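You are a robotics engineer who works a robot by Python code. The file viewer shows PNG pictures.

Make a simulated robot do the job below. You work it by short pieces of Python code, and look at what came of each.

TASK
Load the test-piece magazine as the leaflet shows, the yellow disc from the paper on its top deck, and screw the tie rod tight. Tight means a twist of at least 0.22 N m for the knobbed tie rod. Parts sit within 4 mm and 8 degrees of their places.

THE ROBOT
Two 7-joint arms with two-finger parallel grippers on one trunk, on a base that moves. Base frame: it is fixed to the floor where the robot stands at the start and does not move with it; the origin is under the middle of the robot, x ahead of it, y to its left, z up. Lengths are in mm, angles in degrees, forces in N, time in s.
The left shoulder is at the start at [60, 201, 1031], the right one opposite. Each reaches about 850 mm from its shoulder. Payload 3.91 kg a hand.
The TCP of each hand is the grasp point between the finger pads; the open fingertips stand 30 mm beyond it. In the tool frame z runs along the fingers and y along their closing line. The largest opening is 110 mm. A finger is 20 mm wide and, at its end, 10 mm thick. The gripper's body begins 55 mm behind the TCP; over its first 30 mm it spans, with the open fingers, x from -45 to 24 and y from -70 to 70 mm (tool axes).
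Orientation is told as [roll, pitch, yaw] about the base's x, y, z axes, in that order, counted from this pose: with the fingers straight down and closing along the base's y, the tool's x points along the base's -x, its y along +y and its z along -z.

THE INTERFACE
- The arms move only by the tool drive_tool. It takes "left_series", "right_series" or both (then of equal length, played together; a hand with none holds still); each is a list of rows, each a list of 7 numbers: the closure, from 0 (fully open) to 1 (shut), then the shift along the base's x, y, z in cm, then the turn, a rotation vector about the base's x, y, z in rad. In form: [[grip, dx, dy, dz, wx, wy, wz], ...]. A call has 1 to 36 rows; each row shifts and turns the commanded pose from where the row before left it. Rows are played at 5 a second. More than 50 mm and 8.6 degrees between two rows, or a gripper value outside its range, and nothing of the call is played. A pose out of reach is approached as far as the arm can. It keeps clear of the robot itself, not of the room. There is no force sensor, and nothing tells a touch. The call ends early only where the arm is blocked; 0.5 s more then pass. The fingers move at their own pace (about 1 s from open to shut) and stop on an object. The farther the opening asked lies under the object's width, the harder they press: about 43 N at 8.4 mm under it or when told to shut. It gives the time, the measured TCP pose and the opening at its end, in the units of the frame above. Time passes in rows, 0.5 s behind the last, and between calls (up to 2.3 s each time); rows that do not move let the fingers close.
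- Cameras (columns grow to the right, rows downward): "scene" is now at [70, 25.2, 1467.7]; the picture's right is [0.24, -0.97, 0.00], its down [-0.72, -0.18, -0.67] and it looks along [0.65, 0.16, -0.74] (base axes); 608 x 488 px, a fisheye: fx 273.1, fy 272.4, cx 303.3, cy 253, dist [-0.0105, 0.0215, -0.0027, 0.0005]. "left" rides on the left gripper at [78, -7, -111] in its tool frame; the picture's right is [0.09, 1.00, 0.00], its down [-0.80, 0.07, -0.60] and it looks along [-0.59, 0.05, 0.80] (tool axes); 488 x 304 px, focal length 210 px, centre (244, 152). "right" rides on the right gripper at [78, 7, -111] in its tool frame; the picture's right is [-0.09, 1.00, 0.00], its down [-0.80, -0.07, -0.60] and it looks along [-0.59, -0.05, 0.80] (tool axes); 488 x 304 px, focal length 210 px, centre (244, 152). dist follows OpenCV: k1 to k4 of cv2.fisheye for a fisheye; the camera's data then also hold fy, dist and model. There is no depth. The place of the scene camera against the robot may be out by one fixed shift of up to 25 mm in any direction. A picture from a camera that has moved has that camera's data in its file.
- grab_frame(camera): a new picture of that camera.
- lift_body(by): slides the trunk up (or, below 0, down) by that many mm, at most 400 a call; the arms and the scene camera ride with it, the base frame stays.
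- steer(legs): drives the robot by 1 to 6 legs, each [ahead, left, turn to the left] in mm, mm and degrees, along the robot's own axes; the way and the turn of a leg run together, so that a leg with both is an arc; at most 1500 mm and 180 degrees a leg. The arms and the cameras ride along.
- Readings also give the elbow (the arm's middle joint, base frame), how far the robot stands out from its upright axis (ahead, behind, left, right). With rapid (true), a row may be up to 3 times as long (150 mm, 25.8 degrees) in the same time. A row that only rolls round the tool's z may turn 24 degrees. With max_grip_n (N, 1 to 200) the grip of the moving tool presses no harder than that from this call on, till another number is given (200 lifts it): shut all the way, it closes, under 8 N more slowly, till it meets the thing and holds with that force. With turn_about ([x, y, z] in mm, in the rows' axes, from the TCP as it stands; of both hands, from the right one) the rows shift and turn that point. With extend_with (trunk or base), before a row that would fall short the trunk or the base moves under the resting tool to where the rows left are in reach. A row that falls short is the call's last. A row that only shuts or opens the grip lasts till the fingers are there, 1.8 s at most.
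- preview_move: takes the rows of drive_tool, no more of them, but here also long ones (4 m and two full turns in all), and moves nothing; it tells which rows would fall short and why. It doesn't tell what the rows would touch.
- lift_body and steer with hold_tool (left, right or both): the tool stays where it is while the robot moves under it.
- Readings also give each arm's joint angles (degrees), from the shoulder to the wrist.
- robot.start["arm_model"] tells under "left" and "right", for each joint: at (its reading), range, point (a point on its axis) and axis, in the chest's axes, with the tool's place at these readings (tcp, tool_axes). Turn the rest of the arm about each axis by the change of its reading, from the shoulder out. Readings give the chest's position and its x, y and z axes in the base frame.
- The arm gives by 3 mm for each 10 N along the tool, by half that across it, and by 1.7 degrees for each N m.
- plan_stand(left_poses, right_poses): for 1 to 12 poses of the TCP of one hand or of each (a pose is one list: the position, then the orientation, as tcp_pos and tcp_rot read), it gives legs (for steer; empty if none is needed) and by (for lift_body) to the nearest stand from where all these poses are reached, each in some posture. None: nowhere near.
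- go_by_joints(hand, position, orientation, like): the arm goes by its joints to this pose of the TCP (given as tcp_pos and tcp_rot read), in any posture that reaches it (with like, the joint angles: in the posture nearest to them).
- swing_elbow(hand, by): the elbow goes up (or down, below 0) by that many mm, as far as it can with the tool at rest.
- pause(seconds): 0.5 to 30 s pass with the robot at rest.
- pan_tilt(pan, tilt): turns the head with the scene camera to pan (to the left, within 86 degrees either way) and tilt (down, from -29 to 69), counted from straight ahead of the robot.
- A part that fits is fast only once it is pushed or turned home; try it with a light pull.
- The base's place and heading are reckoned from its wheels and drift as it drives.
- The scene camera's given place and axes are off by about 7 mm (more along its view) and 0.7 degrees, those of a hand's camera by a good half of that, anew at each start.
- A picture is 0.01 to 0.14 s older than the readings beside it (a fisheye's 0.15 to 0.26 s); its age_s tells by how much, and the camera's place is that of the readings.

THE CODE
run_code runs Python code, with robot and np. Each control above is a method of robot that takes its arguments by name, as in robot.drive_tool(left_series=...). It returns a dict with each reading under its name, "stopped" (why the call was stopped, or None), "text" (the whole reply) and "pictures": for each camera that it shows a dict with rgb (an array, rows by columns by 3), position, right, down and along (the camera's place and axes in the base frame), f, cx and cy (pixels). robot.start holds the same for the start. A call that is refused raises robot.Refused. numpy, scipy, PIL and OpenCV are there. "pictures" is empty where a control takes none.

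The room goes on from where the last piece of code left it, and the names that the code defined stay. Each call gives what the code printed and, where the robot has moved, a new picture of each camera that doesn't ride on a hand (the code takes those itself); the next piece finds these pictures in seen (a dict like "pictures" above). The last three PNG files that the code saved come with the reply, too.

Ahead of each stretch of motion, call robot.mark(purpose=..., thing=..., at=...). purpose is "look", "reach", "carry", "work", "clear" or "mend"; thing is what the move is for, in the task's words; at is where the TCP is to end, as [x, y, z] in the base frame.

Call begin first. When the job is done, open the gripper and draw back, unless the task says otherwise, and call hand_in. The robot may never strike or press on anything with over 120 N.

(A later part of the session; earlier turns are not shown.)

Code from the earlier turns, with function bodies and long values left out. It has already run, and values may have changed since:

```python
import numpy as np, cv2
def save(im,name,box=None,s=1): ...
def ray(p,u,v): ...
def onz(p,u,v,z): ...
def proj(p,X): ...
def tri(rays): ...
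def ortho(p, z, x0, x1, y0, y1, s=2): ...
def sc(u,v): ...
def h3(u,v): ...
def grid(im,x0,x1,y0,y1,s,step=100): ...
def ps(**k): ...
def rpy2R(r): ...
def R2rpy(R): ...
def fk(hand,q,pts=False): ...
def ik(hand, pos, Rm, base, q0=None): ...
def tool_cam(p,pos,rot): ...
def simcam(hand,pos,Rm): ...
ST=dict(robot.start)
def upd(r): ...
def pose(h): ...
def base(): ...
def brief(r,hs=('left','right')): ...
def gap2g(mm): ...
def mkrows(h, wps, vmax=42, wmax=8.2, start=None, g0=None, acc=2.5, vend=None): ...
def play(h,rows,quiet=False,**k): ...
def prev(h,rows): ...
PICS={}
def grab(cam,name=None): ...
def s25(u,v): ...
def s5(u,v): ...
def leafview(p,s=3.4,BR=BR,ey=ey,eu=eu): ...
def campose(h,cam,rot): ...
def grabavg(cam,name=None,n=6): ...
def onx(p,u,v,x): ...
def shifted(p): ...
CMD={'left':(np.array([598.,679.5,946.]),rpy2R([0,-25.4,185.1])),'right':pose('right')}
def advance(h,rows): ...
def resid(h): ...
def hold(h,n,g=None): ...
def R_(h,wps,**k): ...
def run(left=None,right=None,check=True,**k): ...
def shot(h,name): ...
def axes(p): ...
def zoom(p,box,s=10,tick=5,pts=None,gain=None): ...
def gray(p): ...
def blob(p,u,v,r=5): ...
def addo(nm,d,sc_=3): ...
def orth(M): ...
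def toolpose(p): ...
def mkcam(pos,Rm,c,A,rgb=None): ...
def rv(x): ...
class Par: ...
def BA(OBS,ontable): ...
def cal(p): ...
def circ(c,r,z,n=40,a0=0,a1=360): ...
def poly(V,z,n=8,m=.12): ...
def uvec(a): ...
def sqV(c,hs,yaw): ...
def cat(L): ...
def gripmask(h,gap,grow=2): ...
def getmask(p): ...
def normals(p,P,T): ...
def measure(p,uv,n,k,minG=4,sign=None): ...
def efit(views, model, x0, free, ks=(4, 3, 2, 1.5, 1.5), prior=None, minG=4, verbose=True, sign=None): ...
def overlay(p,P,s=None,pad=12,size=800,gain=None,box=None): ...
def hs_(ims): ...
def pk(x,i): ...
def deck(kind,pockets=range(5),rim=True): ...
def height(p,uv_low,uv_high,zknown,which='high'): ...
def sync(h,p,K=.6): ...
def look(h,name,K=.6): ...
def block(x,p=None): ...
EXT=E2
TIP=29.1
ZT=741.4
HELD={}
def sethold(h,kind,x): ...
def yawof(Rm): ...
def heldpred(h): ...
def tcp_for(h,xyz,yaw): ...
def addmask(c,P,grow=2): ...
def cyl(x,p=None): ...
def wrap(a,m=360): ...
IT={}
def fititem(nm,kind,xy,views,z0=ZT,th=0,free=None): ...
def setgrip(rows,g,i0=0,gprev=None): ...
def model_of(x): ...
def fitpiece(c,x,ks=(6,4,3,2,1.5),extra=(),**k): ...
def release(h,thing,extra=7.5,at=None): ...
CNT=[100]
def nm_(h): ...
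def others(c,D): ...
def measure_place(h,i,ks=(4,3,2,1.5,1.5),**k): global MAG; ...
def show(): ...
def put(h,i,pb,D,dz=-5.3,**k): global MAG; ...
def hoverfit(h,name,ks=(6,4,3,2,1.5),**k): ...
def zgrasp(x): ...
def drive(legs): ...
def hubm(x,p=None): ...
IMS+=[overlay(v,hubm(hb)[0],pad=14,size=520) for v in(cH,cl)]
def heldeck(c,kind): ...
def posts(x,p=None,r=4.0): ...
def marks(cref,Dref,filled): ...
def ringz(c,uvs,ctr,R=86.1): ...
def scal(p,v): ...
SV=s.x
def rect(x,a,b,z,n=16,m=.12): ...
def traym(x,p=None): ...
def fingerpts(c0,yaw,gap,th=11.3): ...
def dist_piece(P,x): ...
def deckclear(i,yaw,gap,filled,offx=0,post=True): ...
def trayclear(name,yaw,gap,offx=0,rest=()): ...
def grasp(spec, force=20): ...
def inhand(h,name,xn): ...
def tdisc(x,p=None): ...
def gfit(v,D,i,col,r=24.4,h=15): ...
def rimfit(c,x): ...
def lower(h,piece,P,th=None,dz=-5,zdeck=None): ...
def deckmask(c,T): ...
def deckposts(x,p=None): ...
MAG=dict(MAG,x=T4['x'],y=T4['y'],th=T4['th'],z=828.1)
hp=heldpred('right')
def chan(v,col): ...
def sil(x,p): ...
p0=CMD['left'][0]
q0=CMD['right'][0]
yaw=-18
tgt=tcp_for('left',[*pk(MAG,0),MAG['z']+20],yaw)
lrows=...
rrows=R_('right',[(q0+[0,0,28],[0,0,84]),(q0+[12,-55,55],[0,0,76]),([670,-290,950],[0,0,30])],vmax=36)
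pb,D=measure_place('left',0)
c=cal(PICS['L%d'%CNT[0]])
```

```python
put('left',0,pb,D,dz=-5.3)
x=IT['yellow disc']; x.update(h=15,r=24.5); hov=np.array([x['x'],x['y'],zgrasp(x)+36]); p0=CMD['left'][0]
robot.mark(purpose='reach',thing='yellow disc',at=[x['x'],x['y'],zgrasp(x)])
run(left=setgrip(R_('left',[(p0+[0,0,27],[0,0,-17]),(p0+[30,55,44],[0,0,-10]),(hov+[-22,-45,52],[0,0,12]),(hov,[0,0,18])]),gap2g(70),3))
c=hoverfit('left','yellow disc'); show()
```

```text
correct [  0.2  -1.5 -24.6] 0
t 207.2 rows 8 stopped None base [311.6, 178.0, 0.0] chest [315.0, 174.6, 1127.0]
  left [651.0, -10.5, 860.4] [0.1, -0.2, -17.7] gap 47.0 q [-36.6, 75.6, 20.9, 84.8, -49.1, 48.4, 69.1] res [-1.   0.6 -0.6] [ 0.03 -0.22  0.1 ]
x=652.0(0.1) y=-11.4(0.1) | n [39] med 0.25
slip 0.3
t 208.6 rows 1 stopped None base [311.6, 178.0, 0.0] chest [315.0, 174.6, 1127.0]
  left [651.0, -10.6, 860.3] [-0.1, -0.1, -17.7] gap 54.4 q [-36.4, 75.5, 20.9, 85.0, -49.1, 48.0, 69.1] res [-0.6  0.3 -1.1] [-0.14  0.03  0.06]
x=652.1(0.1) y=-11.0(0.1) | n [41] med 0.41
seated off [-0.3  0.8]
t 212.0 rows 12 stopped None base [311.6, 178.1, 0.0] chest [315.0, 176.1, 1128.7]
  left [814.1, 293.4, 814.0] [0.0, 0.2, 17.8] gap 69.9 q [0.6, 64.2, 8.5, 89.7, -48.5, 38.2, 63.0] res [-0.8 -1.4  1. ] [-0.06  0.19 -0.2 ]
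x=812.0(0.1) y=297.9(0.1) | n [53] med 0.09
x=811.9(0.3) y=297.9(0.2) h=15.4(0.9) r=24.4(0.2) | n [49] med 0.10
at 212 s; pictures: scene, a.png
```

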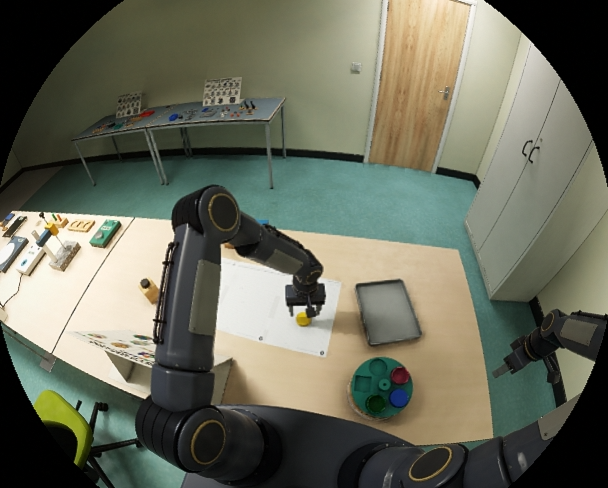

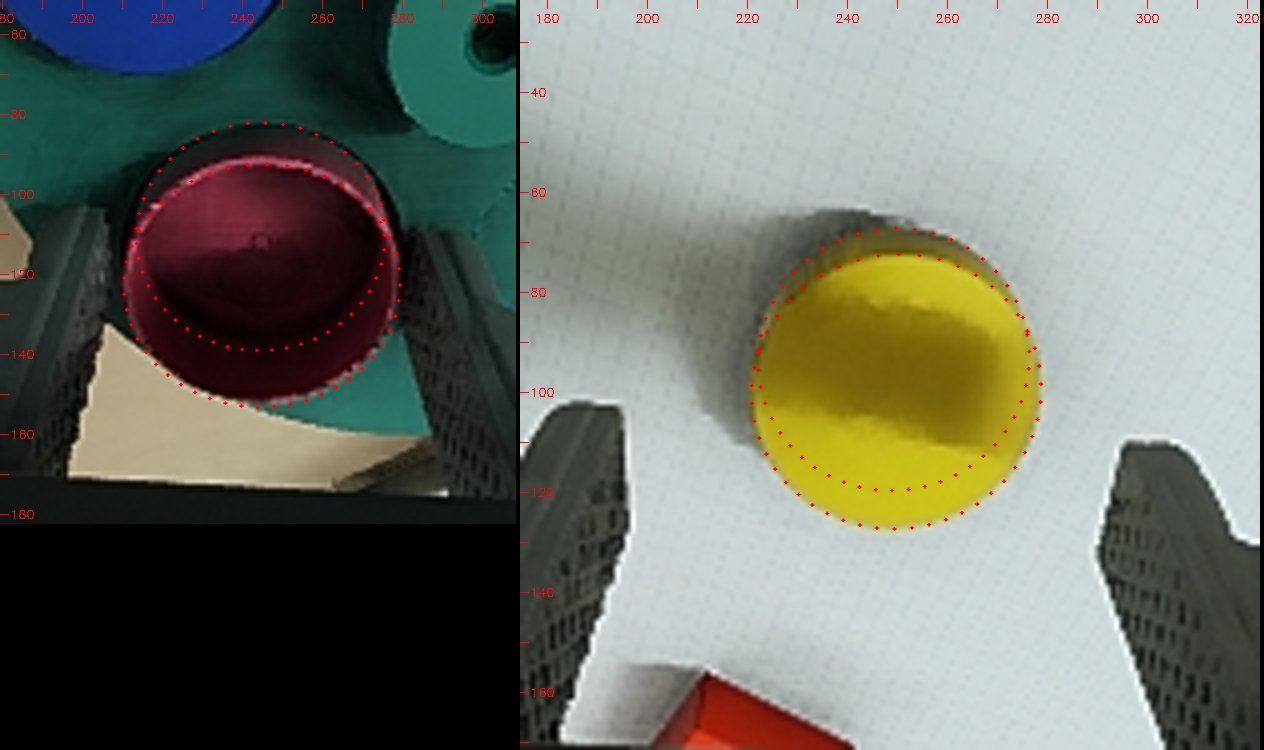

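```python
grasp({'left':('yellow disc',18,0)})
p0=CMD['left'][0]; yaw=42; print(deckclear(4,yaw,56,[0],0,post=False))
tgt=tcp_for('left',[*pk(MAG,4),MAG['z']+22],yaw)
robot.mark(purpose='carry',thing='yellow disc',at=(tgt-[0,0,27]).round().tolist())
run(left=R_('left',[(p0+[-3,-6,40],[0,0,19]),(p0+[-35,-60,112],[0,0,26]),(tgt+[26,44,22],[0,0,yaw-3]),(tgt,[0,0,yaw])]))
pb,D=measure_place('left',4); show()
```

```text
t 213.2 rows 4 stopped None base [311.6, 178.0, 0.0] chest [315.1, 176.1, 1128.7]
  left [813.8, 297.9, 777.2] [0.0, 0.2, 17.8] gap 69.9 q [1.0, 68.9, 6.0, 87.9, -50.1, 34.3, 63.7] res [1.8 0.  0.2] [-0.06  0.19 -0.2 ]
x=812.7(0.1) y=298.0(0.1) | n [55] med 0.30
t 215.1 rows 1 stopped None base [311.6, 178.0, 0.0] chest [314.9, 176.1, 1128.8]
  left [813.6, 298.0, 777.7] [0.3, -0.1, 17.7] gap 48.5 q [0.6, 68.9, 5.8, 87.9, -50.1, 34.4, 64.0] res [1.1 0.2 0.5] [ 0.34 -0.08 -0.21]
x=813.6(0.1) y=298.2(0.1) | n [42] med 0.26
in hand [-1.  -0.1 36.3] -17.8
19.2
t 217.9 rows 11 stopped None base [311.6, 178.1, 0.0] chest [315.7, 175.3, 1128.3]
  left [667.7, 50.5, 887.7] [-0.1, 0.0, 41.8] gap 48.5 q [-38.3, 64.6, 9.1, 95.2, -36.6, 40.6, 117.3] res [-0.5  0.1  1.3] [-0.07 -0.07 -0.2 ]
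x=668.5(0.1) y=51.7(0.1) | n [41] med 0.34
slip -0.2 0.4
x=617.8(0.1) y=30.6(0.1) th=-50.9(0.1) | n [66] med 0.10
deck moved 0.2 -0.5 pocket-piece [ 0.7 -1.2]
at 218 s; pictures: scene, a.png
```

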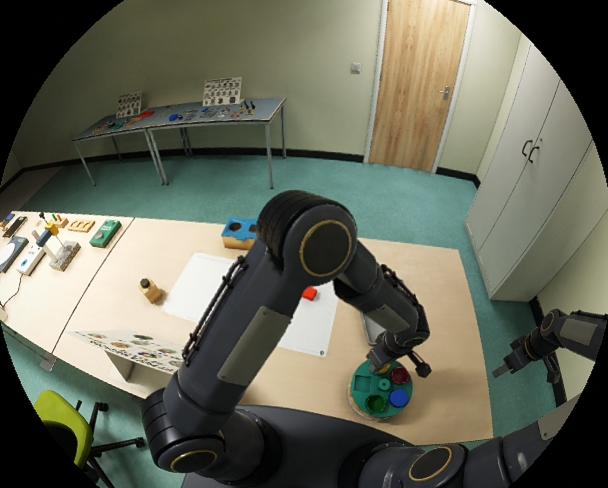

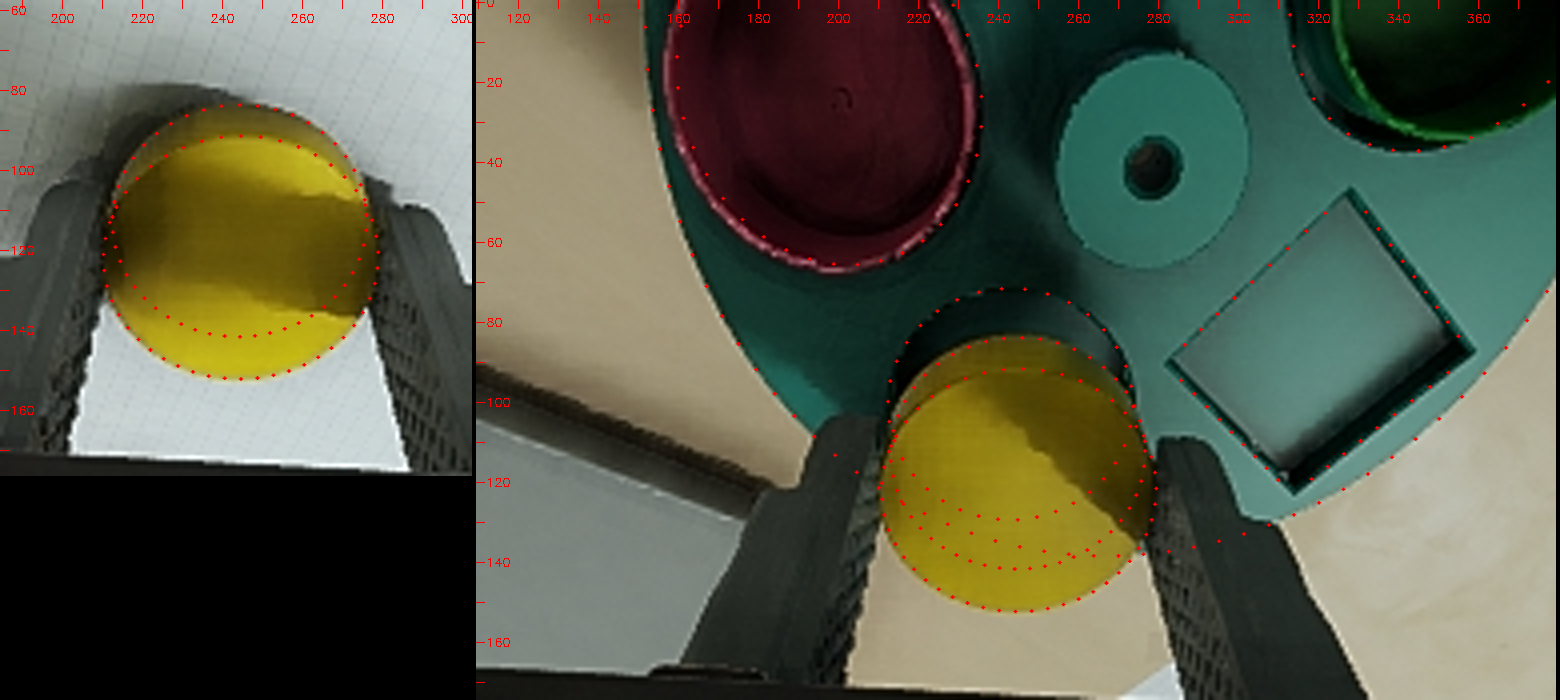

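```python
hp=heldpred('left'); pb=dict(pb,x=(pb['x']+hp['x'])/2,y=(pb['y']+hp['y'])/2)
put('left',4,pb,D,dz=-5.2)
x=IT['red square']; hov=np.array([x['x']-1,x['y']+1,zgrasp(x)+36]); p0=CMD['left'][0]
robot.mark(purpose='reach',thing='red square',at=[x['x'],x['y'],zgrasp(x)])
run(left=setgrip(R_('left',[(p0+[0,0,27],[0,0,43]),(p0+[45,45,44],[0,0,50]),(hov+[-35,-35,52],[0,0,73]),(hov,[0,0,79])]),gap2g(64),3))
c=hoverfit('left','red square'); show()
```

```text
correct [  0.7  -1.1 -27.8] 0
t 219.8 rows 8 stopped None base [311.6, 178.1, 0.0] chest [313.6, 175.4, 1128.0]
  left [667.8, 48.6, 862.0] [-0.5, -0.2, 41.8] gap 48.5 q [-38.8, 68.1, 7.4, 94.2, -37.4, 37.5, 118.0] res [-0.7 -1.1  2.8] [-0.24 -0.48 -0.12]
x=669.6(0.1) y=49.3(0.1) | n [34] med 0.26
slip 0.6
t 220.7 rows 1 stopped None base [311.6, 178.0, 0.0] chest [315.1, 174.8, 1127.8]
  left [669.6, 48.1, 859.4] [0.3, 0.0, 42.3] gap 55.7 q [-38.5, 68.8, 7.6, 93.4, -37.0, 38.1, 117.8] res [ 1.6 -0.8 -1.5] [0.4 0.5 0.4]
x=669.9(0.1) y=52.0(0.1) | n [43] med 0.46
seated off [0.6 1.6]
t 223.5 rows 12 stopped None base [311.6, 178.0, 0.0] chest [315.5, 175.7, 1127.7]
  left [915.0, 301.2, 812.4] [0.3, 0.1, 78.9] gap 64.4 q [-2.8, 73.8, 1.4, 61.9, -28.7, 49.3, 102.1] res [-0.7 -0.3 -2.9] [-0.04  0.31 -0.1 ]
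x=915.4(0.1) y=301.8(0.1) th=-11.7(0.5) | n [32] med 0.25
x=915.0(0.2) y=301.2(0.3) th=-11.5(0.5) h=21.9(0.7) hs=19.5(0.2) | n [30] med 0.17
at 224 s; pictures: scene, a.png
```

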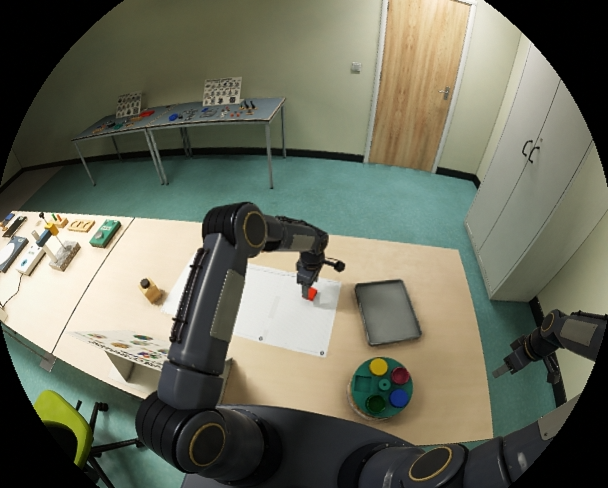

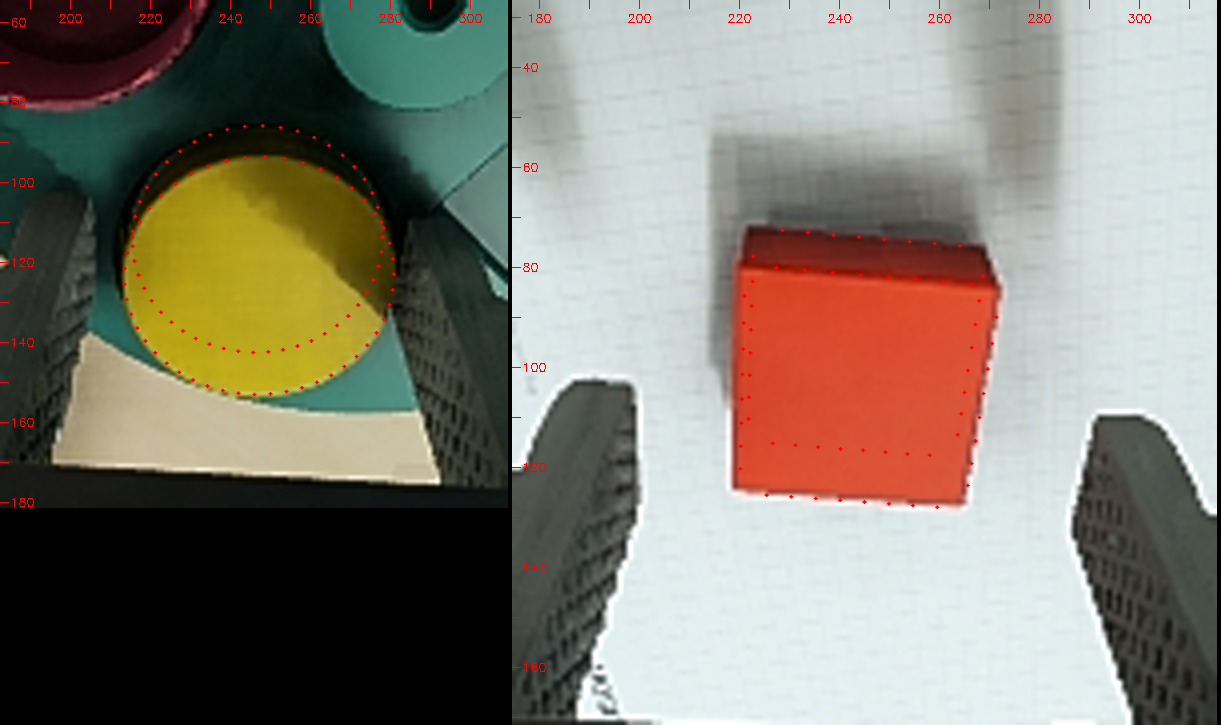

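```python
grasp({'left':('red square',79,0)})
p0=CMD['left'][0]; yaw=wrap(MAG['th']-216)
tgt=tcp_for('left',[*pk(MAG,3),MAG['z']+22],yaw)
robot.mark(purpose='carry',thing='red square',at=(tgt-[0,0,27]).round().tolist())
run(left=R_('left',[(p0+[-4,-3,40],[0,0,79]),(p0+[-75,-50,112],[0,0,83]),(tgt+[40,36,24],[0,0,yaw-2]),(tgt,[0,0,yaw])]))
IMS.clear(); pb,D=measure_place('left',3); show()
c=cal(PICS['L%d'%CNT[0]]); y1,y2=gfit(c,D,4,lambda g:1.2*(g[...,0]-g[...,2])+60)
save(hs_([zoom(c,(130,0,230,100),7,10,gain=.6),overlay(c,np.vstack([tdisc(y1)[0],circ(pk(D,4),26.2,D['z'],40)[0]]),box=(130,0,230,100),s=7,gain=.6)]),'b.png')
```

```text
t 224.8 rows 4 stopped None base [311.6, 178.0, 0.0] chest [315.5, 175.7, 1127.7]
  left [914.3, 301.2, 778.3] [-0.2, -0.4, 78.3] gap 64.4 q [-2.2, 77.9, 0.4, 60.1, -29.2, 46.2, 101.8] res [-1.1 -0.6 -1. ] [ 0.35 -0.28 -0.05]
x=914.8(0.1) y=302.0(0.1) th=-12.0(0.5) | n [28] med 0.16
t 226.9 rows 1 stopped None base [311.6, 178.0, 0.0] chest [315.5, 175.7, 1127.6]
  left [914.9, 302.7, 779.0] [0.1, -0.1, 78.5] gap 40.3 q [-2.2, 77.9, 0.4, 60.0, -29.0, 46.6, 101.7] res [0.5 1.1 0.2] [-0.06  0.25  0.14]
x=913.9(0.3) y=302.2(0.1) th=-11.3(0.6) | n [20] med 0.20
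in hand [ 0.1  0.3 37.5] 0.3
t 230.0 rows 13 stopped None base [311.6, 178.1, 0.0] chest [314.7, 174.3, 1128.0]
  left [616.9, 83.9, 885.7] [-0.1, -0.1, 93.0] gap 40.2 q [-55.1, 60.1, -9.4, 108.6, -10.8, 27.3, 152.7] res [ 1.8 -1.9 -1.9] [ 0.11 -0.09 -0.13]
x=615.5(0.3) y=84.5(0.1) th=3.1(0.6) | n [23] med 0.22
slip -0.1 -0.1
x=618.5(0.1) y=31.0(0.1) th=-51.1(0.1) | n [49] med 0.11
deck moved 0.8 0.3 pocket-piece [0.2 1.5]
x=669.9(0.1) y=51.5(0.1) | n [31] med 0.27
 off -0.1 0.8
x=669.8(0.1) y=51.6(0.1) rx=-0.5(0.7) ry=1.6(0.8) r=24.7(0.1) | n [45] med 0.07
at 230 s; pictures: scene, a.png, b.png
```

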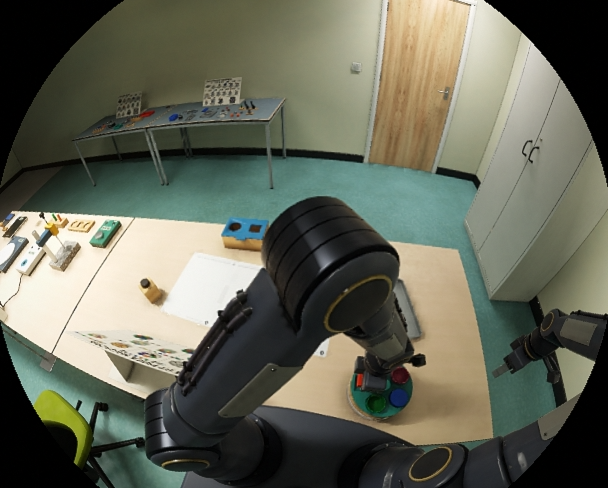

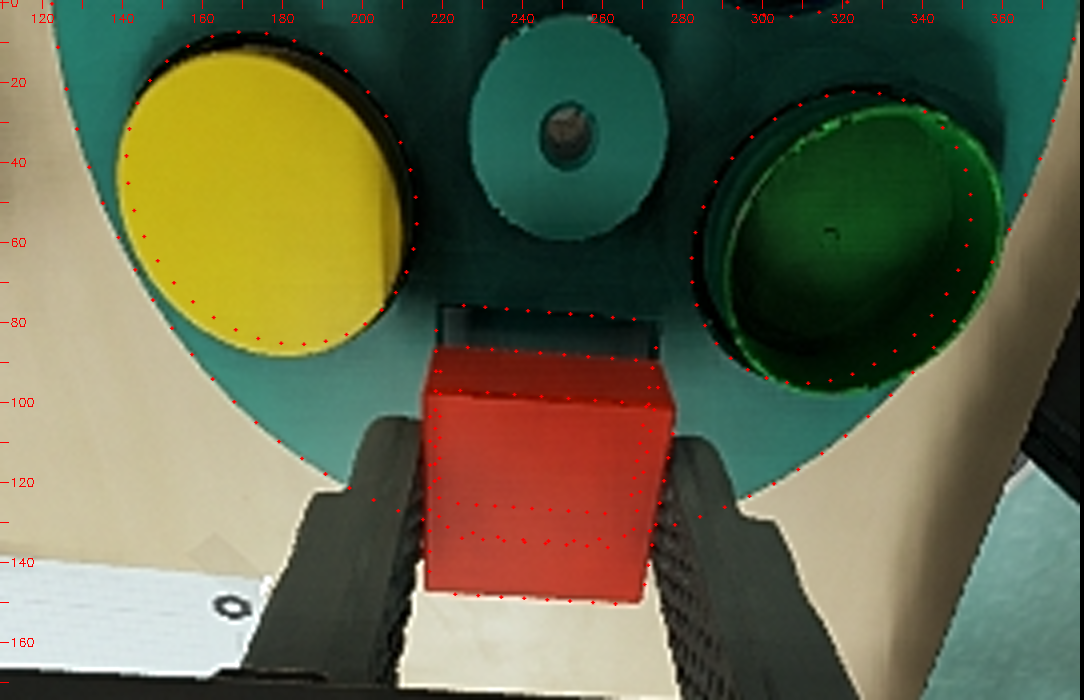

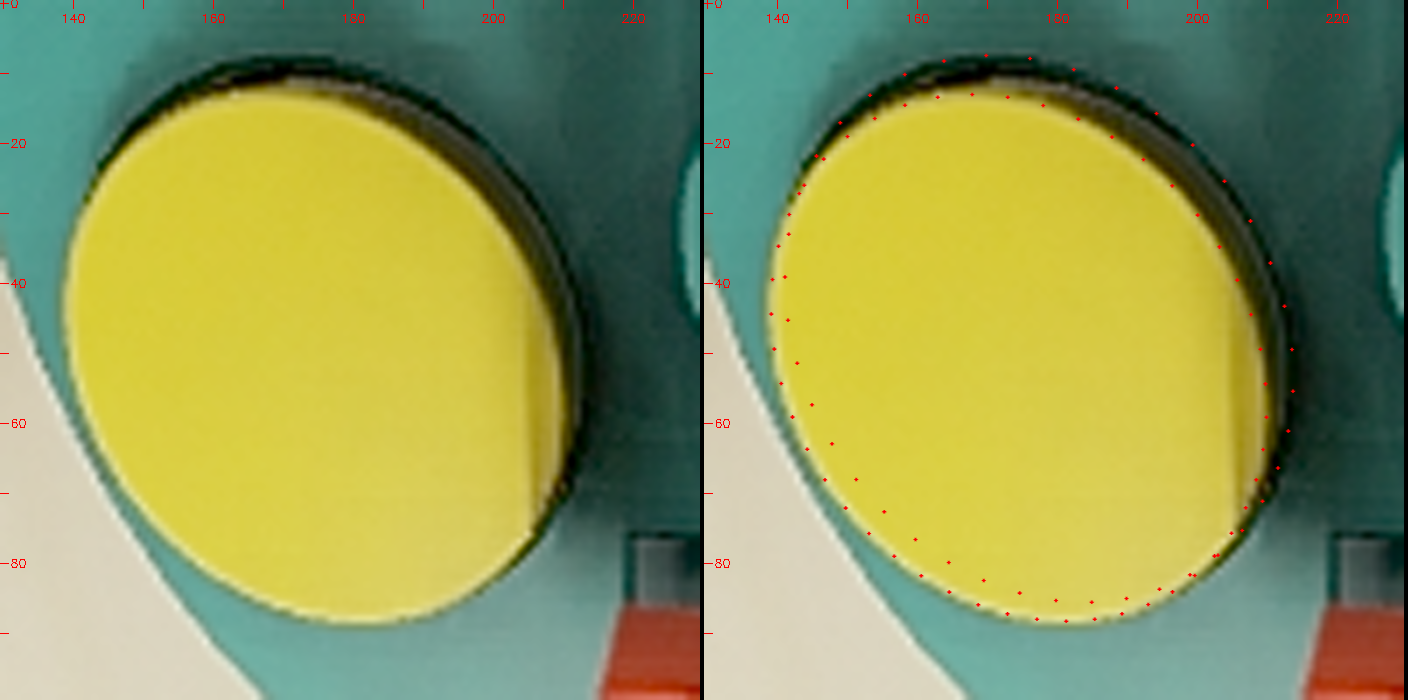

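```python
put('left',3,pb,D,dz=-5.3)
p0=CMD['left'][0]; hov=np.array([747,871,890.])
robot.mark(purpose='reach',thing='tie rod',at=[749,871,848])
run(left=setgrip(R_('left',[(p0+[0,0,27],[0,0,93]),(p0+[14,55,48],[0,0,92]),([710,520,920],[0,0,85]),(hov+[-5,-55,22],[0,0,80]),(hov,[0,0,79])]),gap2g(62),3))
c=look('left',nm_('left')); IMS.append(zoom(c,(160,20,330,180),6,10)); show()
```

```text
correct [  0.3   1.5 -26.4] -0.0
t 231.9 rows 8 stopped None base [311.6, 178.0, 0.0] chest [314.8, 174.3, 1128.0]
  left [615.9, 86.6, 861.5] [-0.1, -0.1, 93.0] gap 40.2 q [-54.6, 63.8, -9.8, 108.3, -10.7, 23.8, 152.5] res [-0.2  0.4  1.2] [ 0.11 -0.09 -0.04]
x=615.2(0.4) y=86.1(0.1) th=3.0(0.7) | n [20] med 0.18
slip 0.2
t 232.7 rows 1 stopped None base [311.6, 178.0, 0.0] chest [314.8, 174.4, 1128.0]
  left [616.1, 86.5, 861.3] [-0.1, -0.2, 93.0] gap 48.1 q [-54.6, 63.8, -9.8, 108.2, -10.7, 23.9, 152.4] res [ 0.5  0.3 -0.2] [ 0.19  0.02 -0.02]
x=616.3(0.1) y=85.3(0.2) th=2.5(0.5) | n [31] med 0.19
seated off [ 0.6 -0.7]
t 238.1 rows 22 stopped None base [311.6, 178.0, 0.0] chest [316.0, 177.0, 1129.3]
  left [747.1, 873.1, 890.9] [-0.1, 0.0, 79.2] gap 62.1 q [51.5, 60.4, -1.3, 34.8, -11.8, 69.2, 29.9] res [0.1 2.1 0.9] [-0.02 -0.1   0.2 ]
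at 238 s; pictures: scene, a.png
```

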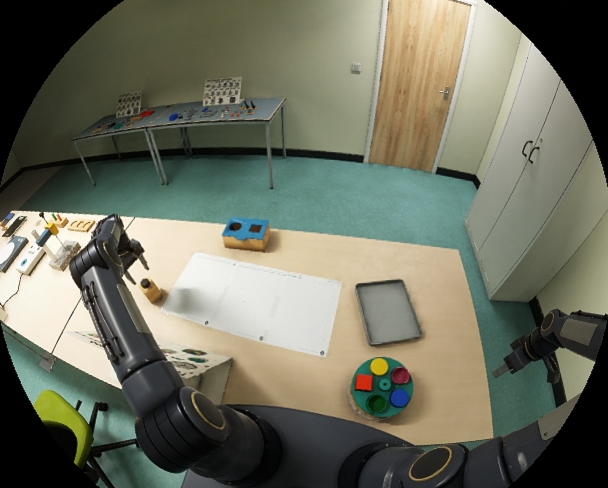

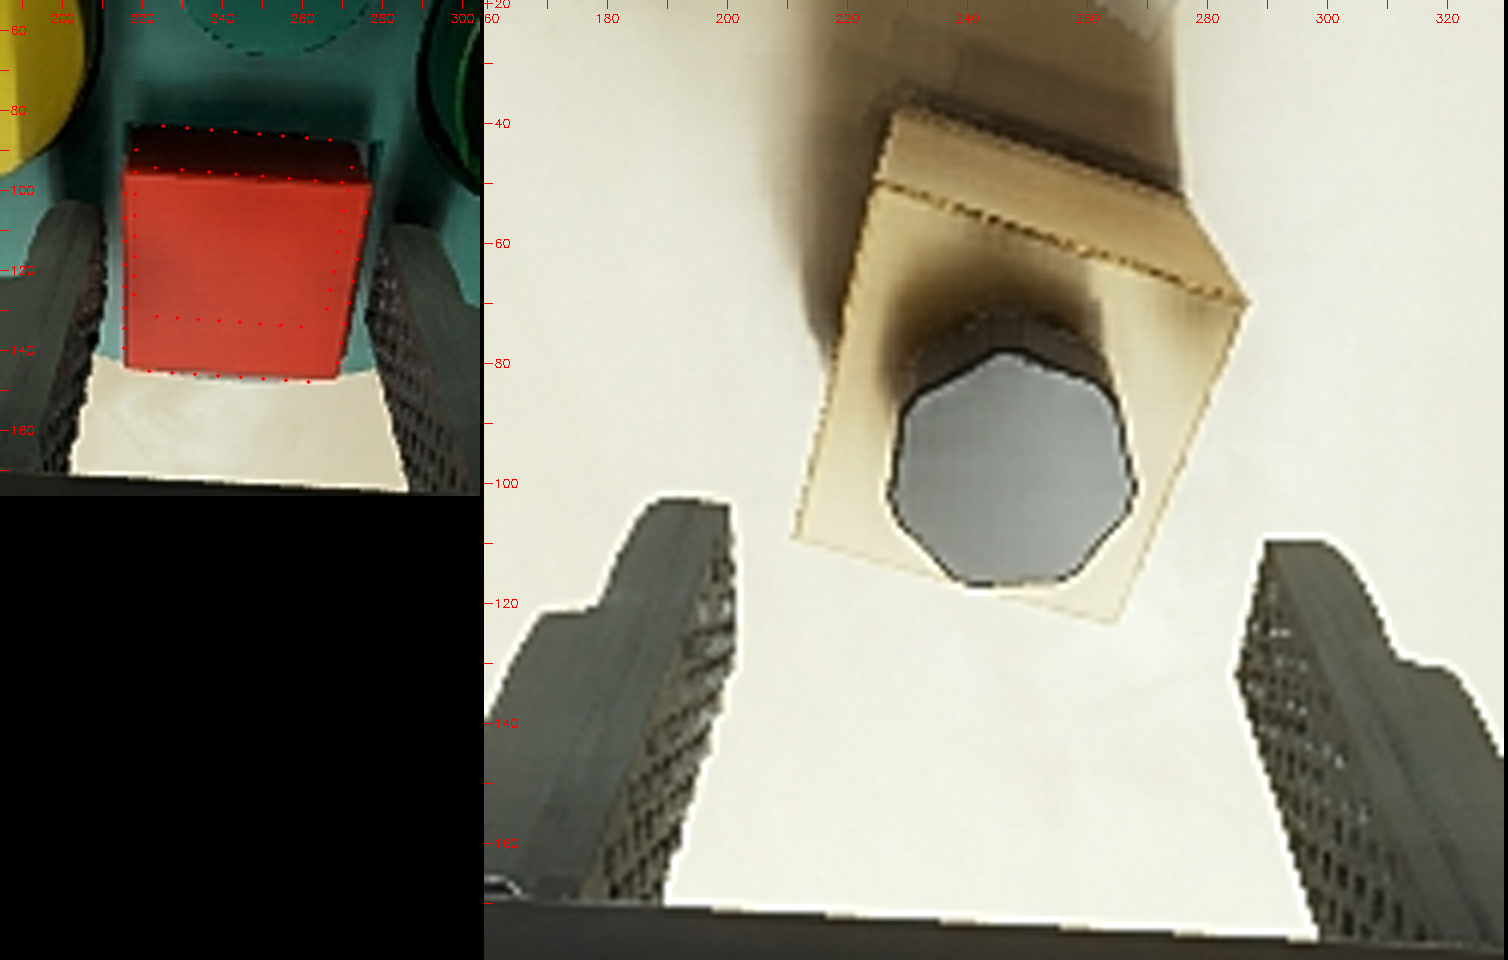

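```python
cK=c
print([onz(c,*uv,ZT).round(1) for uv in[(228.3,37),(276,52.3)]],height(c,(228.3,37),(224.7,49.6),ZT,'low'),height(c,(276,52.3),(287,70),ZT,'low'))
for z in(805,810,815): 
    Q=np.array([onz(c,*uv,z) for uv in[(224.7,49.6),(287,70),(264.5,123.5),(210.7,109.3)]]); print(z,Q.mean(0).round(1),np.linalg.norm(Q-np.roll(Q,1,0),axis=1).round(1))
def hept(x,p=None): return poly([np.array([x['x'],x['y']])+x['R']*uvec(x['th']+360/7*i) for i in range(7)],x['z'],5,.2)
KV=[(246.7,77.5),(264.5,85),(268.2,102),(257.3,116),(239.3,117.2),(226.6,102.5),(229.3,86.3)]
for z in(826,830,834,838):
    Q=np.array([onz(c,*uv,z) for uv in KV]); m=Q.mean(0); print(z,m.round(1),np.linalg.norm(Q-m,axis=1).mean().round(2),np.degrees(np.arctan2(*(Q-m)[:,1::-1].T)).round())
Sk=scal(grab('scene','S6'),SV); save(zoom(Sk,(130,270,170,310),16),'a.png')
```

```text
[array([759.7, 833.2, 741.4]), array([707.9, 854.6, 741.4])] 808.6115151472807 813.3293350945421
805 [744.6 871.9 805. ] [57.8 58.  57.4 57.8]
810 [744.5 870.1 810. ] [56.3 56.6 55.9 56.4]
815 [744.4 868.2 815. ] [54.8 55.1 54.4 54.9]
826 [744.4 871.4 826. ] 18.86 [ -94. -146.  164.  113.   61.    4.  -42.]
830 [744.3 869.8 830. ] 18.43 [ -94. -146.  164.  113.   61.    4.  -42.]
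834 [744.3 868.2 834. ] 18.0 [ -94. -146.  164.  113.   61.    4.  -42.]
838 [744.2 866.5 838. ] 17.57 [ -94. -146.  164.  113.   61.    4.  -42.]
at 238 s; pictures: a.png
```

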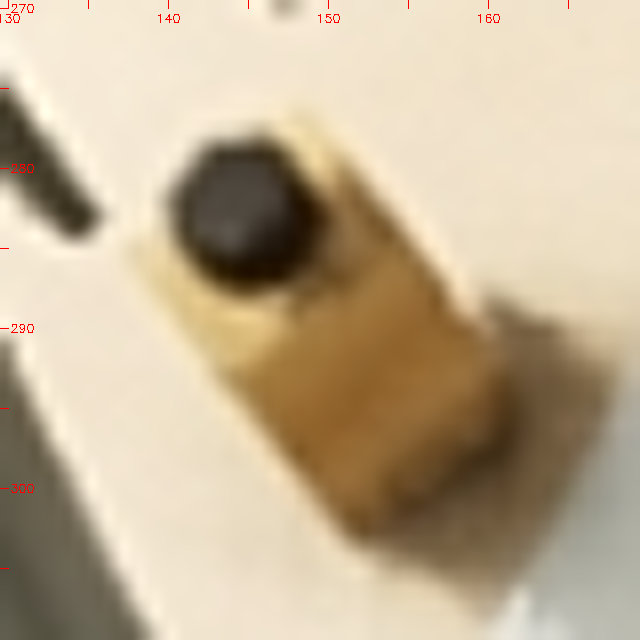

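```python
print('stereo',tri([ray(c,247.4,98.3),ray(Sk,144.3,282.2)]),'knob bottom',height(c,(246.9,71),(246.7,77.5),830))
KN=efit([c],hept,dict(x=744.3,y=869.8,z=830,R=18.3,th=-94),['x','y','th','R'],ks=(2,1.5,1.5))
yaw=KN['th']+360/7*5-90; print(yaw)
end=np.r_[np.array([KN['x'],KN['y']])+.9*uvec(yaw+90),810.5+5+TIP]
run(left=R_('left',[(end+[0,0,20],[0,0,yaw]),(end,[0,0,yaw])],vmax=16,acc=1.5,vend=2))
c=look('left',nm_('left')); K1=efit([c],hept,KN,['x','y','th'],ks=(3,2,1.5)); K2=efit([c,cK],hept,K1,['x','y','th','z','R'],ks=(2,1.5)); print(CMD['left'][0])
assert np.hypot(K1['x']-KN['x'],K1['y']-KN['y'])<3
im=overlay(c,hept(K1)[0],pad=35,size=750)
run(left=hold('left',1,1.0),max_grip_n=40)
c=look('left',nm_('left')); K1=efit([c],hept,K1,['x','y','th'],ks=(3,2,1.5)); sethold('left','rod',dict(K1,z0=K1['z'])); HELD['left']['name']='tie rod'
save(hs_([im,overlay(c,hept(K1)[0],pad=35,size=750)]),'a.png')
```

```text
stereo (array([744.36116037, 867.45806632, 834.57261105]), [0.2, 0.2]) knob bottom 811.8047805811473
x=744.3(0.1) y=870.8(0.1) th=-93.4(1.6) R=18.8(0.1) | n [32] med 0.19
73.78850046264392
t 239.5 rows 5 stopped None base [311.6, 178.0, 0.0] chest [316.0, 177.1, 1129.3]
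  left [742.5, 871.8, 842.9] [0.2, 0.3, 73.7] gap 62.1 q [52.8, 64.9, -0.8, 33.9, -12.3, 65.8, 24.3] res [-0.9  0.7 -1.7] [-0.23  0.28 -0.09]
x=745.5(0.1) y=871.0(0.1) th=-92.6(1.6) | n [31] med 0.28
x=744.5(0.1) y=869.1(0.5) th=-94.6(1.1) z=833.1(1.0) R=18.7(0.1) | n [29, 31] med 0.24
[743.1244718  871.70327937 843.84610633]
t 240.6 rows 1 stopped None base [311.6, 178.0, 0.0] chest [316.0, 177.0, 1129.3]
  left [743.0, 871.7, 843.2] [-0.2, 0.1, 73.8] gap 34.0 q [52.9, 64.6, -0.7, 34.5, -12.2, 65.2, 24.2] res [-0.1 -0.  -0.6] [-0.02 -0.29  0.06]
x=743.2(0.2) y=871.3(0.1) th=-92.8(1.5) | n [20] med 0.16
in hand [-0.1 -0.  14.1] 13.5
at 241 s; pictures: scene, a.png
```

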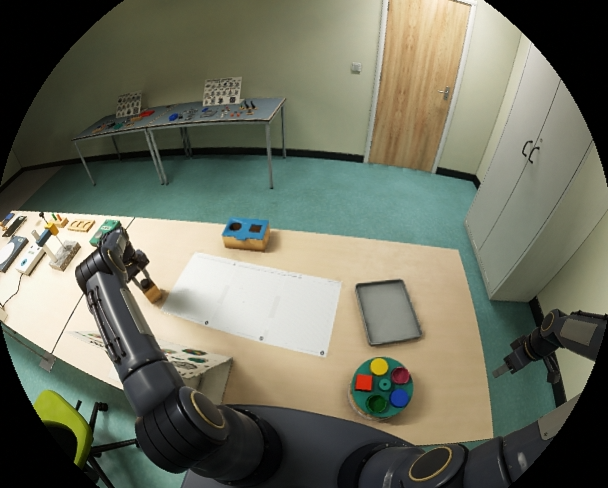

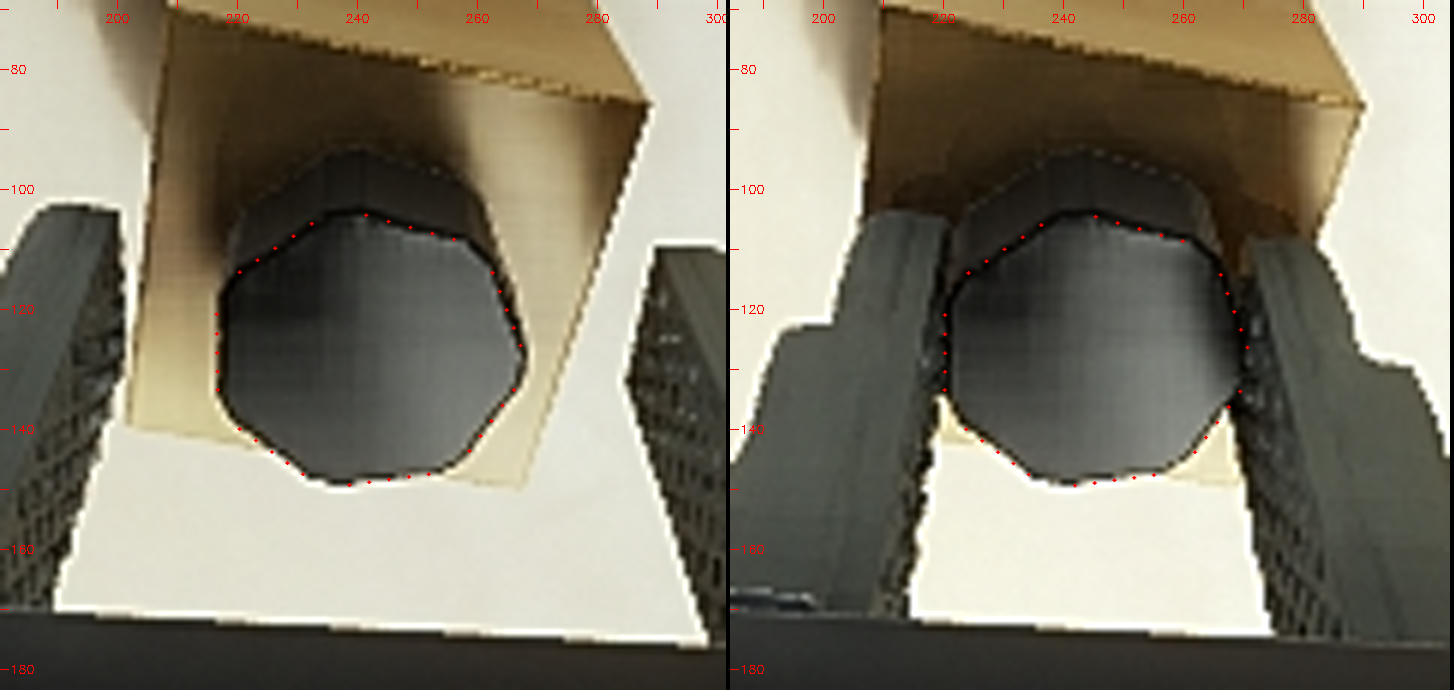

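```python
p0,Rm=CMD['left']; yaw=yawof(Rm)
robot.mark(purpose='carry',thing='tie rod',at=[618,31,885])
run(left=R_('left',[(p0+[0,0,98],[0,0,yaw])],vmax=20,acc=2.5,vend=1.2))
c=look('left',nm_('left')); cRod=c
save(zoom(c,(195,25,295,160),8,5,gain=.7),'a.png')
```

```text
t 242.4 rows 7 stopped None base [311.6, 178.0, 0.0] chest [315.9, 177.0, 1129.3]
  left [742.7, 870.8, 941.6] [-0.1, 0.1, 73.8] gap 34.0 q [50.7, 54.3, -1.2, 37.6, -11.8, 72.7, 24.4] res [-0.4 -0.5 -0.5] [-0.12 -0.07  0.03]
at 242 s; pictures: scene, a.png
```

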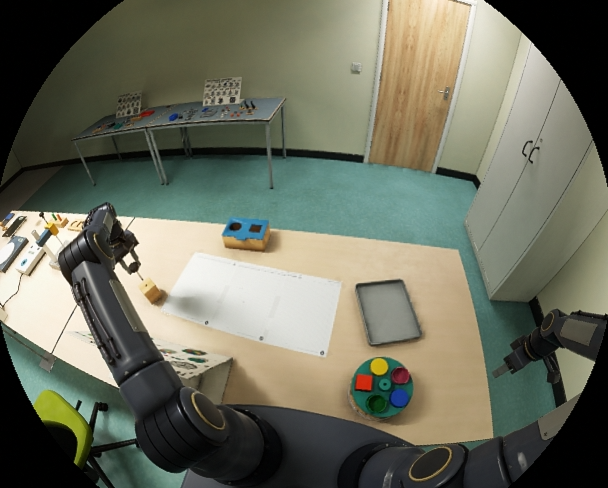

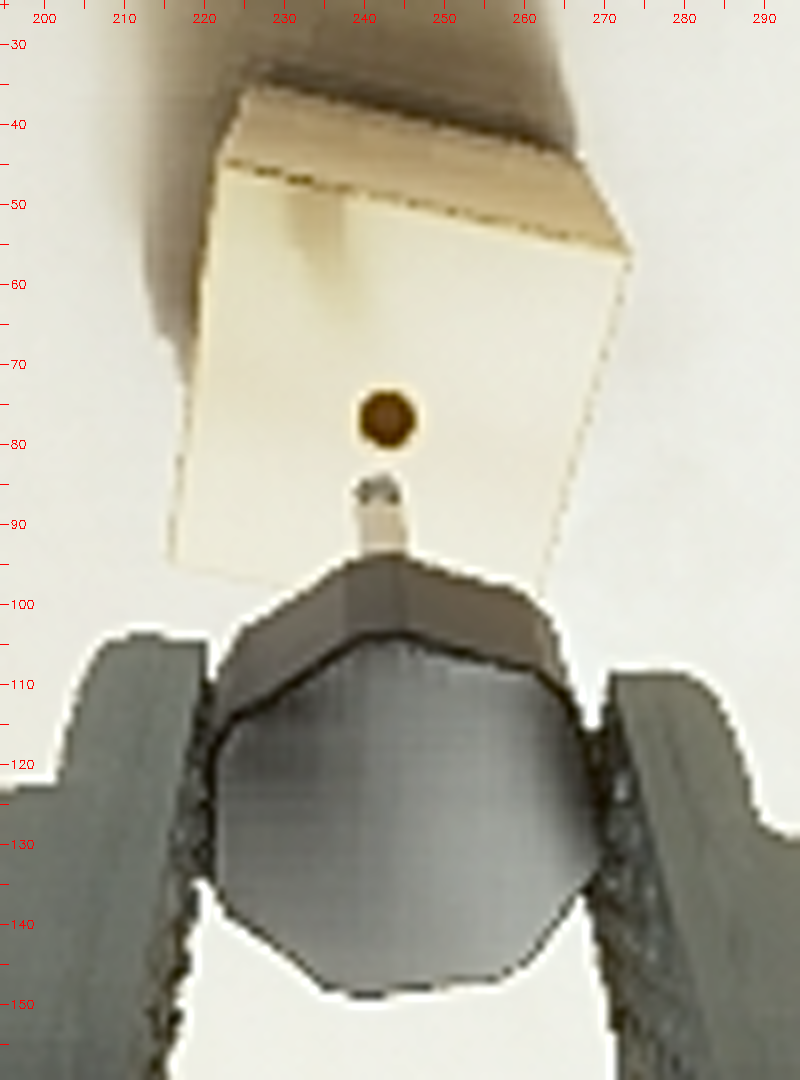

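```python
pos,Rm=CMD['left']
print('hole in tool',(Rm.T@(onz(c,242.8,76.8,810.5)-pos)).round(1))
ct=mkcam(np.zeros(3),np.eye(3),*EXT['left'])
for zt_ in(10,11.5,13):
    Kf=efit([c],hept,dict(heldpred('left'),z=pos[2]-zt_),['x','y','th','R'],ks=(3,2,1.5),verbose=False); o=Rm.T@(np.array([Kf['x'],Kf['y'],Kf['z']])-pos); print(zt_,o.round(2),round(Kf['R'],1))
print('knob bottom (tool z)',height(ct,(241.5,104),(241.5,93.7),11.5,'low'))
for z in(85,90,95,100,105): print(z,onz(ct,241.8,83.7,z).round(1))
Sk=scal(grab('scene','S7'),SV)
save(hs_([zoom(Sk,(120,250,165,295),14),zoom(Sk,(120,250,165,295),14,pts=proj(Sk,[pos+Rm@np.array([1,-.5,z]) for z in(11.5,31.5,85,95,105)]))]),'a.png')
```

```text
hole in tool [ -0.8  -0.8 131.7]
10 [ 2.25 -0.49 10.  ] 18.1
11.5 [ 1.41 -0.42 11.5 ] 18.4
13 [ 0.52 -0.22 13.  ] 18.5
knob bottom (tool z) 28.70594175211221
85 [ 6.9 -2.6 85. ]
90 [ 5.3 -2.5 90. ]
95 [ 3.6 -2.3 95. ]
100 [  1.9  -2.2 100. ]
105 [  0.2  -2.1 105. ]
at 242 s; pictures: a.png
```

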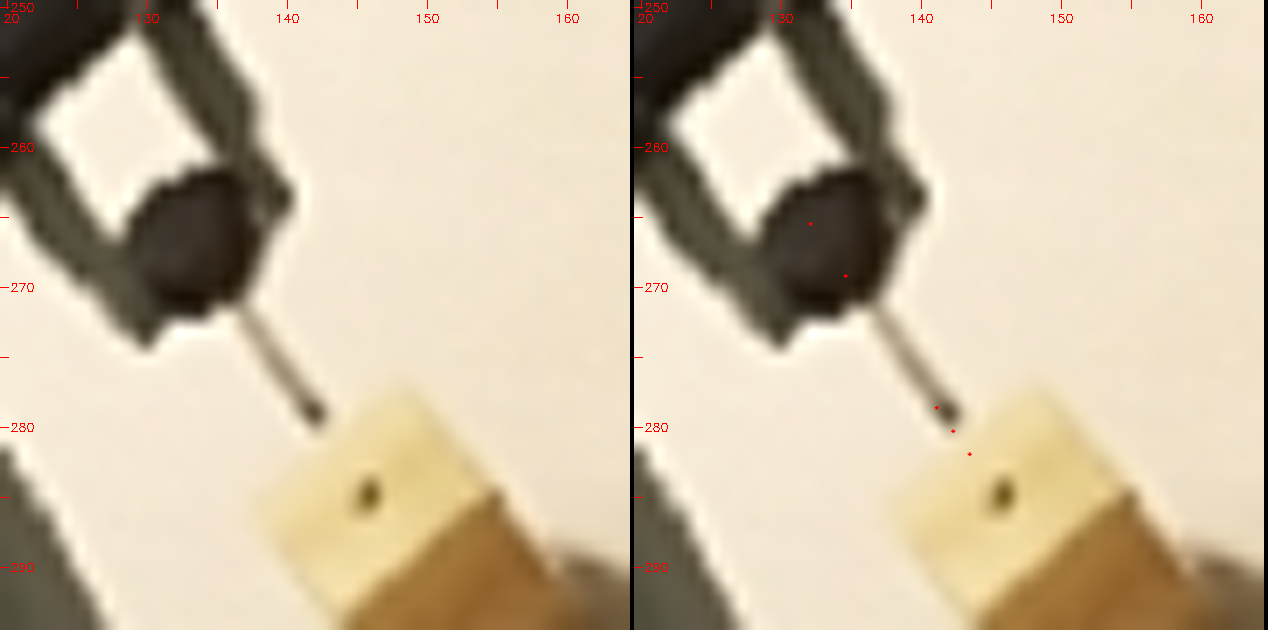

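```python
print({k:(v if k not in ('pictures','text') else '...') for k,v in ST.items()})
print(CMD['left'][0], R2rpy(CMD['left'][1]))
print(MAG, HELD['left'])
```

```text
{'stopped': None, 'text': '...', 'time': 242.4, 'left_tcp_pos': [742.7, 870.8, 941.6], 'left_tcp_rot': [-0.1, 0.1, 73.8], 'left_finger_gap': 34.0, 'left_joint angles': [50.7, 54.3, -1.2, 37.6, -11.8, 72.7, 24.4], 'left_elbow': [545.4, 647.1, 1240.0], 'right_tcp_pos': [668.1, -288.8, 950.2], 'right_tcp_rot': [-0.4, 0.2, 30.1], 'right_finger_gap': 54.9, 'right_joint angles': [39.8, 23.2, 1.1, 105.3, -25.2, 41.0, -51.3], 'right_elbow': [474.3, -212.1, 1391.2], 'trunk travel left (down, up)': [-572.0, 18.0], 'robot x, y, heading': [311.6, 178.0, 0.0], 'stands out': [491.0, 287.0, 748.0, 525.0], 'chest position': [315.9, 177.0, 1129.3], 'chest axes': [[1.0, -0.0004, -0.0017], [0.0004, 1.0, -0.0005], [0.0017, 0.0005, 1.0]], 'head pan, tilt': [14.0, 47.8], 'pictures': '...', 'arm_model': {'left': {'at': [35.09, 0.85, 1.67, 89.6, -16.98, 78.68, -31.66], 'range': [[-129.0, 129.0], [-84.0, 118.0], [-147.0, 147.0], [2.0, 152.0], [-164.0, 164.0], [-115.0, 115.0], [-172.0, 172.0]], 'point': [[58.9, 145.8, -150.8], [58.7, 200.9, 0.4], [59.9, 236.4, 95.4], [62.4, 319.3, 317.0], [145.8, 370.7, 297.5], [322.9, 479.9, 256.2], [323.0, 479.9, 186.2]], 'axis': [[-0.0011, 0.3424, 0.9396], [-0.5746, 0.7688, -0.2809], [-0.0109, -0.3503, -0.9366], [-0.5504, 0.7841, -0.2869], [-0.8349, -0.5148, 0.1948], [-0.5249, 0.8512, -0.0004], [-0.0015, -0.0005, 1.0]], 'slides': [False, False, False, False, False, False, False], 'tcp': [323.2, 480.0, 51.2], 'tool_axes': [[-1.0, 0.0, -0.0015], [0.0, 1.0, 0.0005], [0.0015, 0.0005, -1.0]]}, 'right': {'at': [-11.81, 12.22, 6.57, 97.72, -20.9, 77.54, 24.2], 'range': [[-129.0, 129.0], [-84.0, 118.0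], [-147.0, 147.0], [2.0, 152.0], [-164.0, 164.0], [-115.0, 115.0], [-172.0, 172.0]], 'point': [[58.9, -146.7, -151.0], [58.7, -201.9, 0.2], [79.6, -231.8, 94.8], [128.4, -301.6, 315.6], [217.3, -261.7, 294.2], [406.4, -176.7, 248.7], [406.5, -176.7, 178.7]], 'axis': [[0.0011, 0.3434, -0.9392], [-0.2051, 0.9193, 0.3359], [0.206, -0.2949, 0.9331], [-0.3132, 0.8835, 0.3484], [0.891, 0.4003, -0.2142], [-0.4099, 0.9122, -0.0001], [0.0015, 0.0005, -1.0]], 'slides': [False, False, False, False, False, False, False], 'tcp': [406.7, -176.6, 43.7], 'tool_axes': [[-1.0, 0.0, -0.0015], [0.0, 1.0, 0.0005], [0.0015, 0.0005, -1.0]]}}, "left joints allow a turn about the tool's z of": [200.0, -160.0], "right joints allow a turn about the tool's z of": [290.0, -140.0]}
[742.93349818 870.59151533 942.20068714] [-6.17803443e-02  9.73541237e-02  7.38057164e+01]
{'x': np.float64(618.2746332144712), 'y': np.float64(30.92684592223461), 'th': np.float64(-50.97092942297209), 'z': 828.1, 'R': 86.1, 'rp': 55.1, 'rr': 26.2, 'hs': 22.4, 'rq': 78.8, 'hp': 16.0} {'x': np.float64(743.1689400798772), 'y': np.float64(871.2684752883579), 'z': 830, 'R': np.float64(18.78305543862322), 'th': np.float64(-92.7761243358419), 'z0': 830, 'kind': 'rod', 'off': array([-0.05754774, -0.03166665, 14.06487871]), 'dth': np.float64(-166.542517217576), 'name': 'tie rod'}
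at 242 s; pictures: none, as the robot has not moved
```

```python
robot.mark(purpose='carry',thing='tie rod',at=[618,31,885])
Y0=78
Rm=rpy2R([0,0,Y0]); tip_t=np.array([1,-2.3,94.])
tgt=np.array([618.3,31,860.])-Rm@tip_t
print(tgt)
rows=R_('left',[([735,790,968],[0,0,74]),([690,450,975],[0,0,76]),([632,110,972],[0,0,Y0]),(tgt,[0,0,Y0])])
print(len(rows)); 
run(left=rows)
p=look('left',nm_('left'))
print(list(PICS)[-1])
from PIL import Image
Image.fromarray(p['rgb']).resize((1464,912),Image.LANCZOS).save('a.png')
```

```text
[616.25817221  32.45634449 954.        ]
23
t 248.1 rows 23 stopped None base [311.6, 178.0, 0.0] chest [315.0, 174.2, 1127.2]
  left [616.8, 32.4, 950.8] [0.2, -0.4, 77.9] gap 34.0 q [-48.7, 55.8, 7.1, 98.9, -25.4, 45.2, 152.7] res [ 0.5 -0.1 -3.2] [ 0.43  0.11 -0.1 ]
L208
at 248 s; pictures: scene, a.png
```

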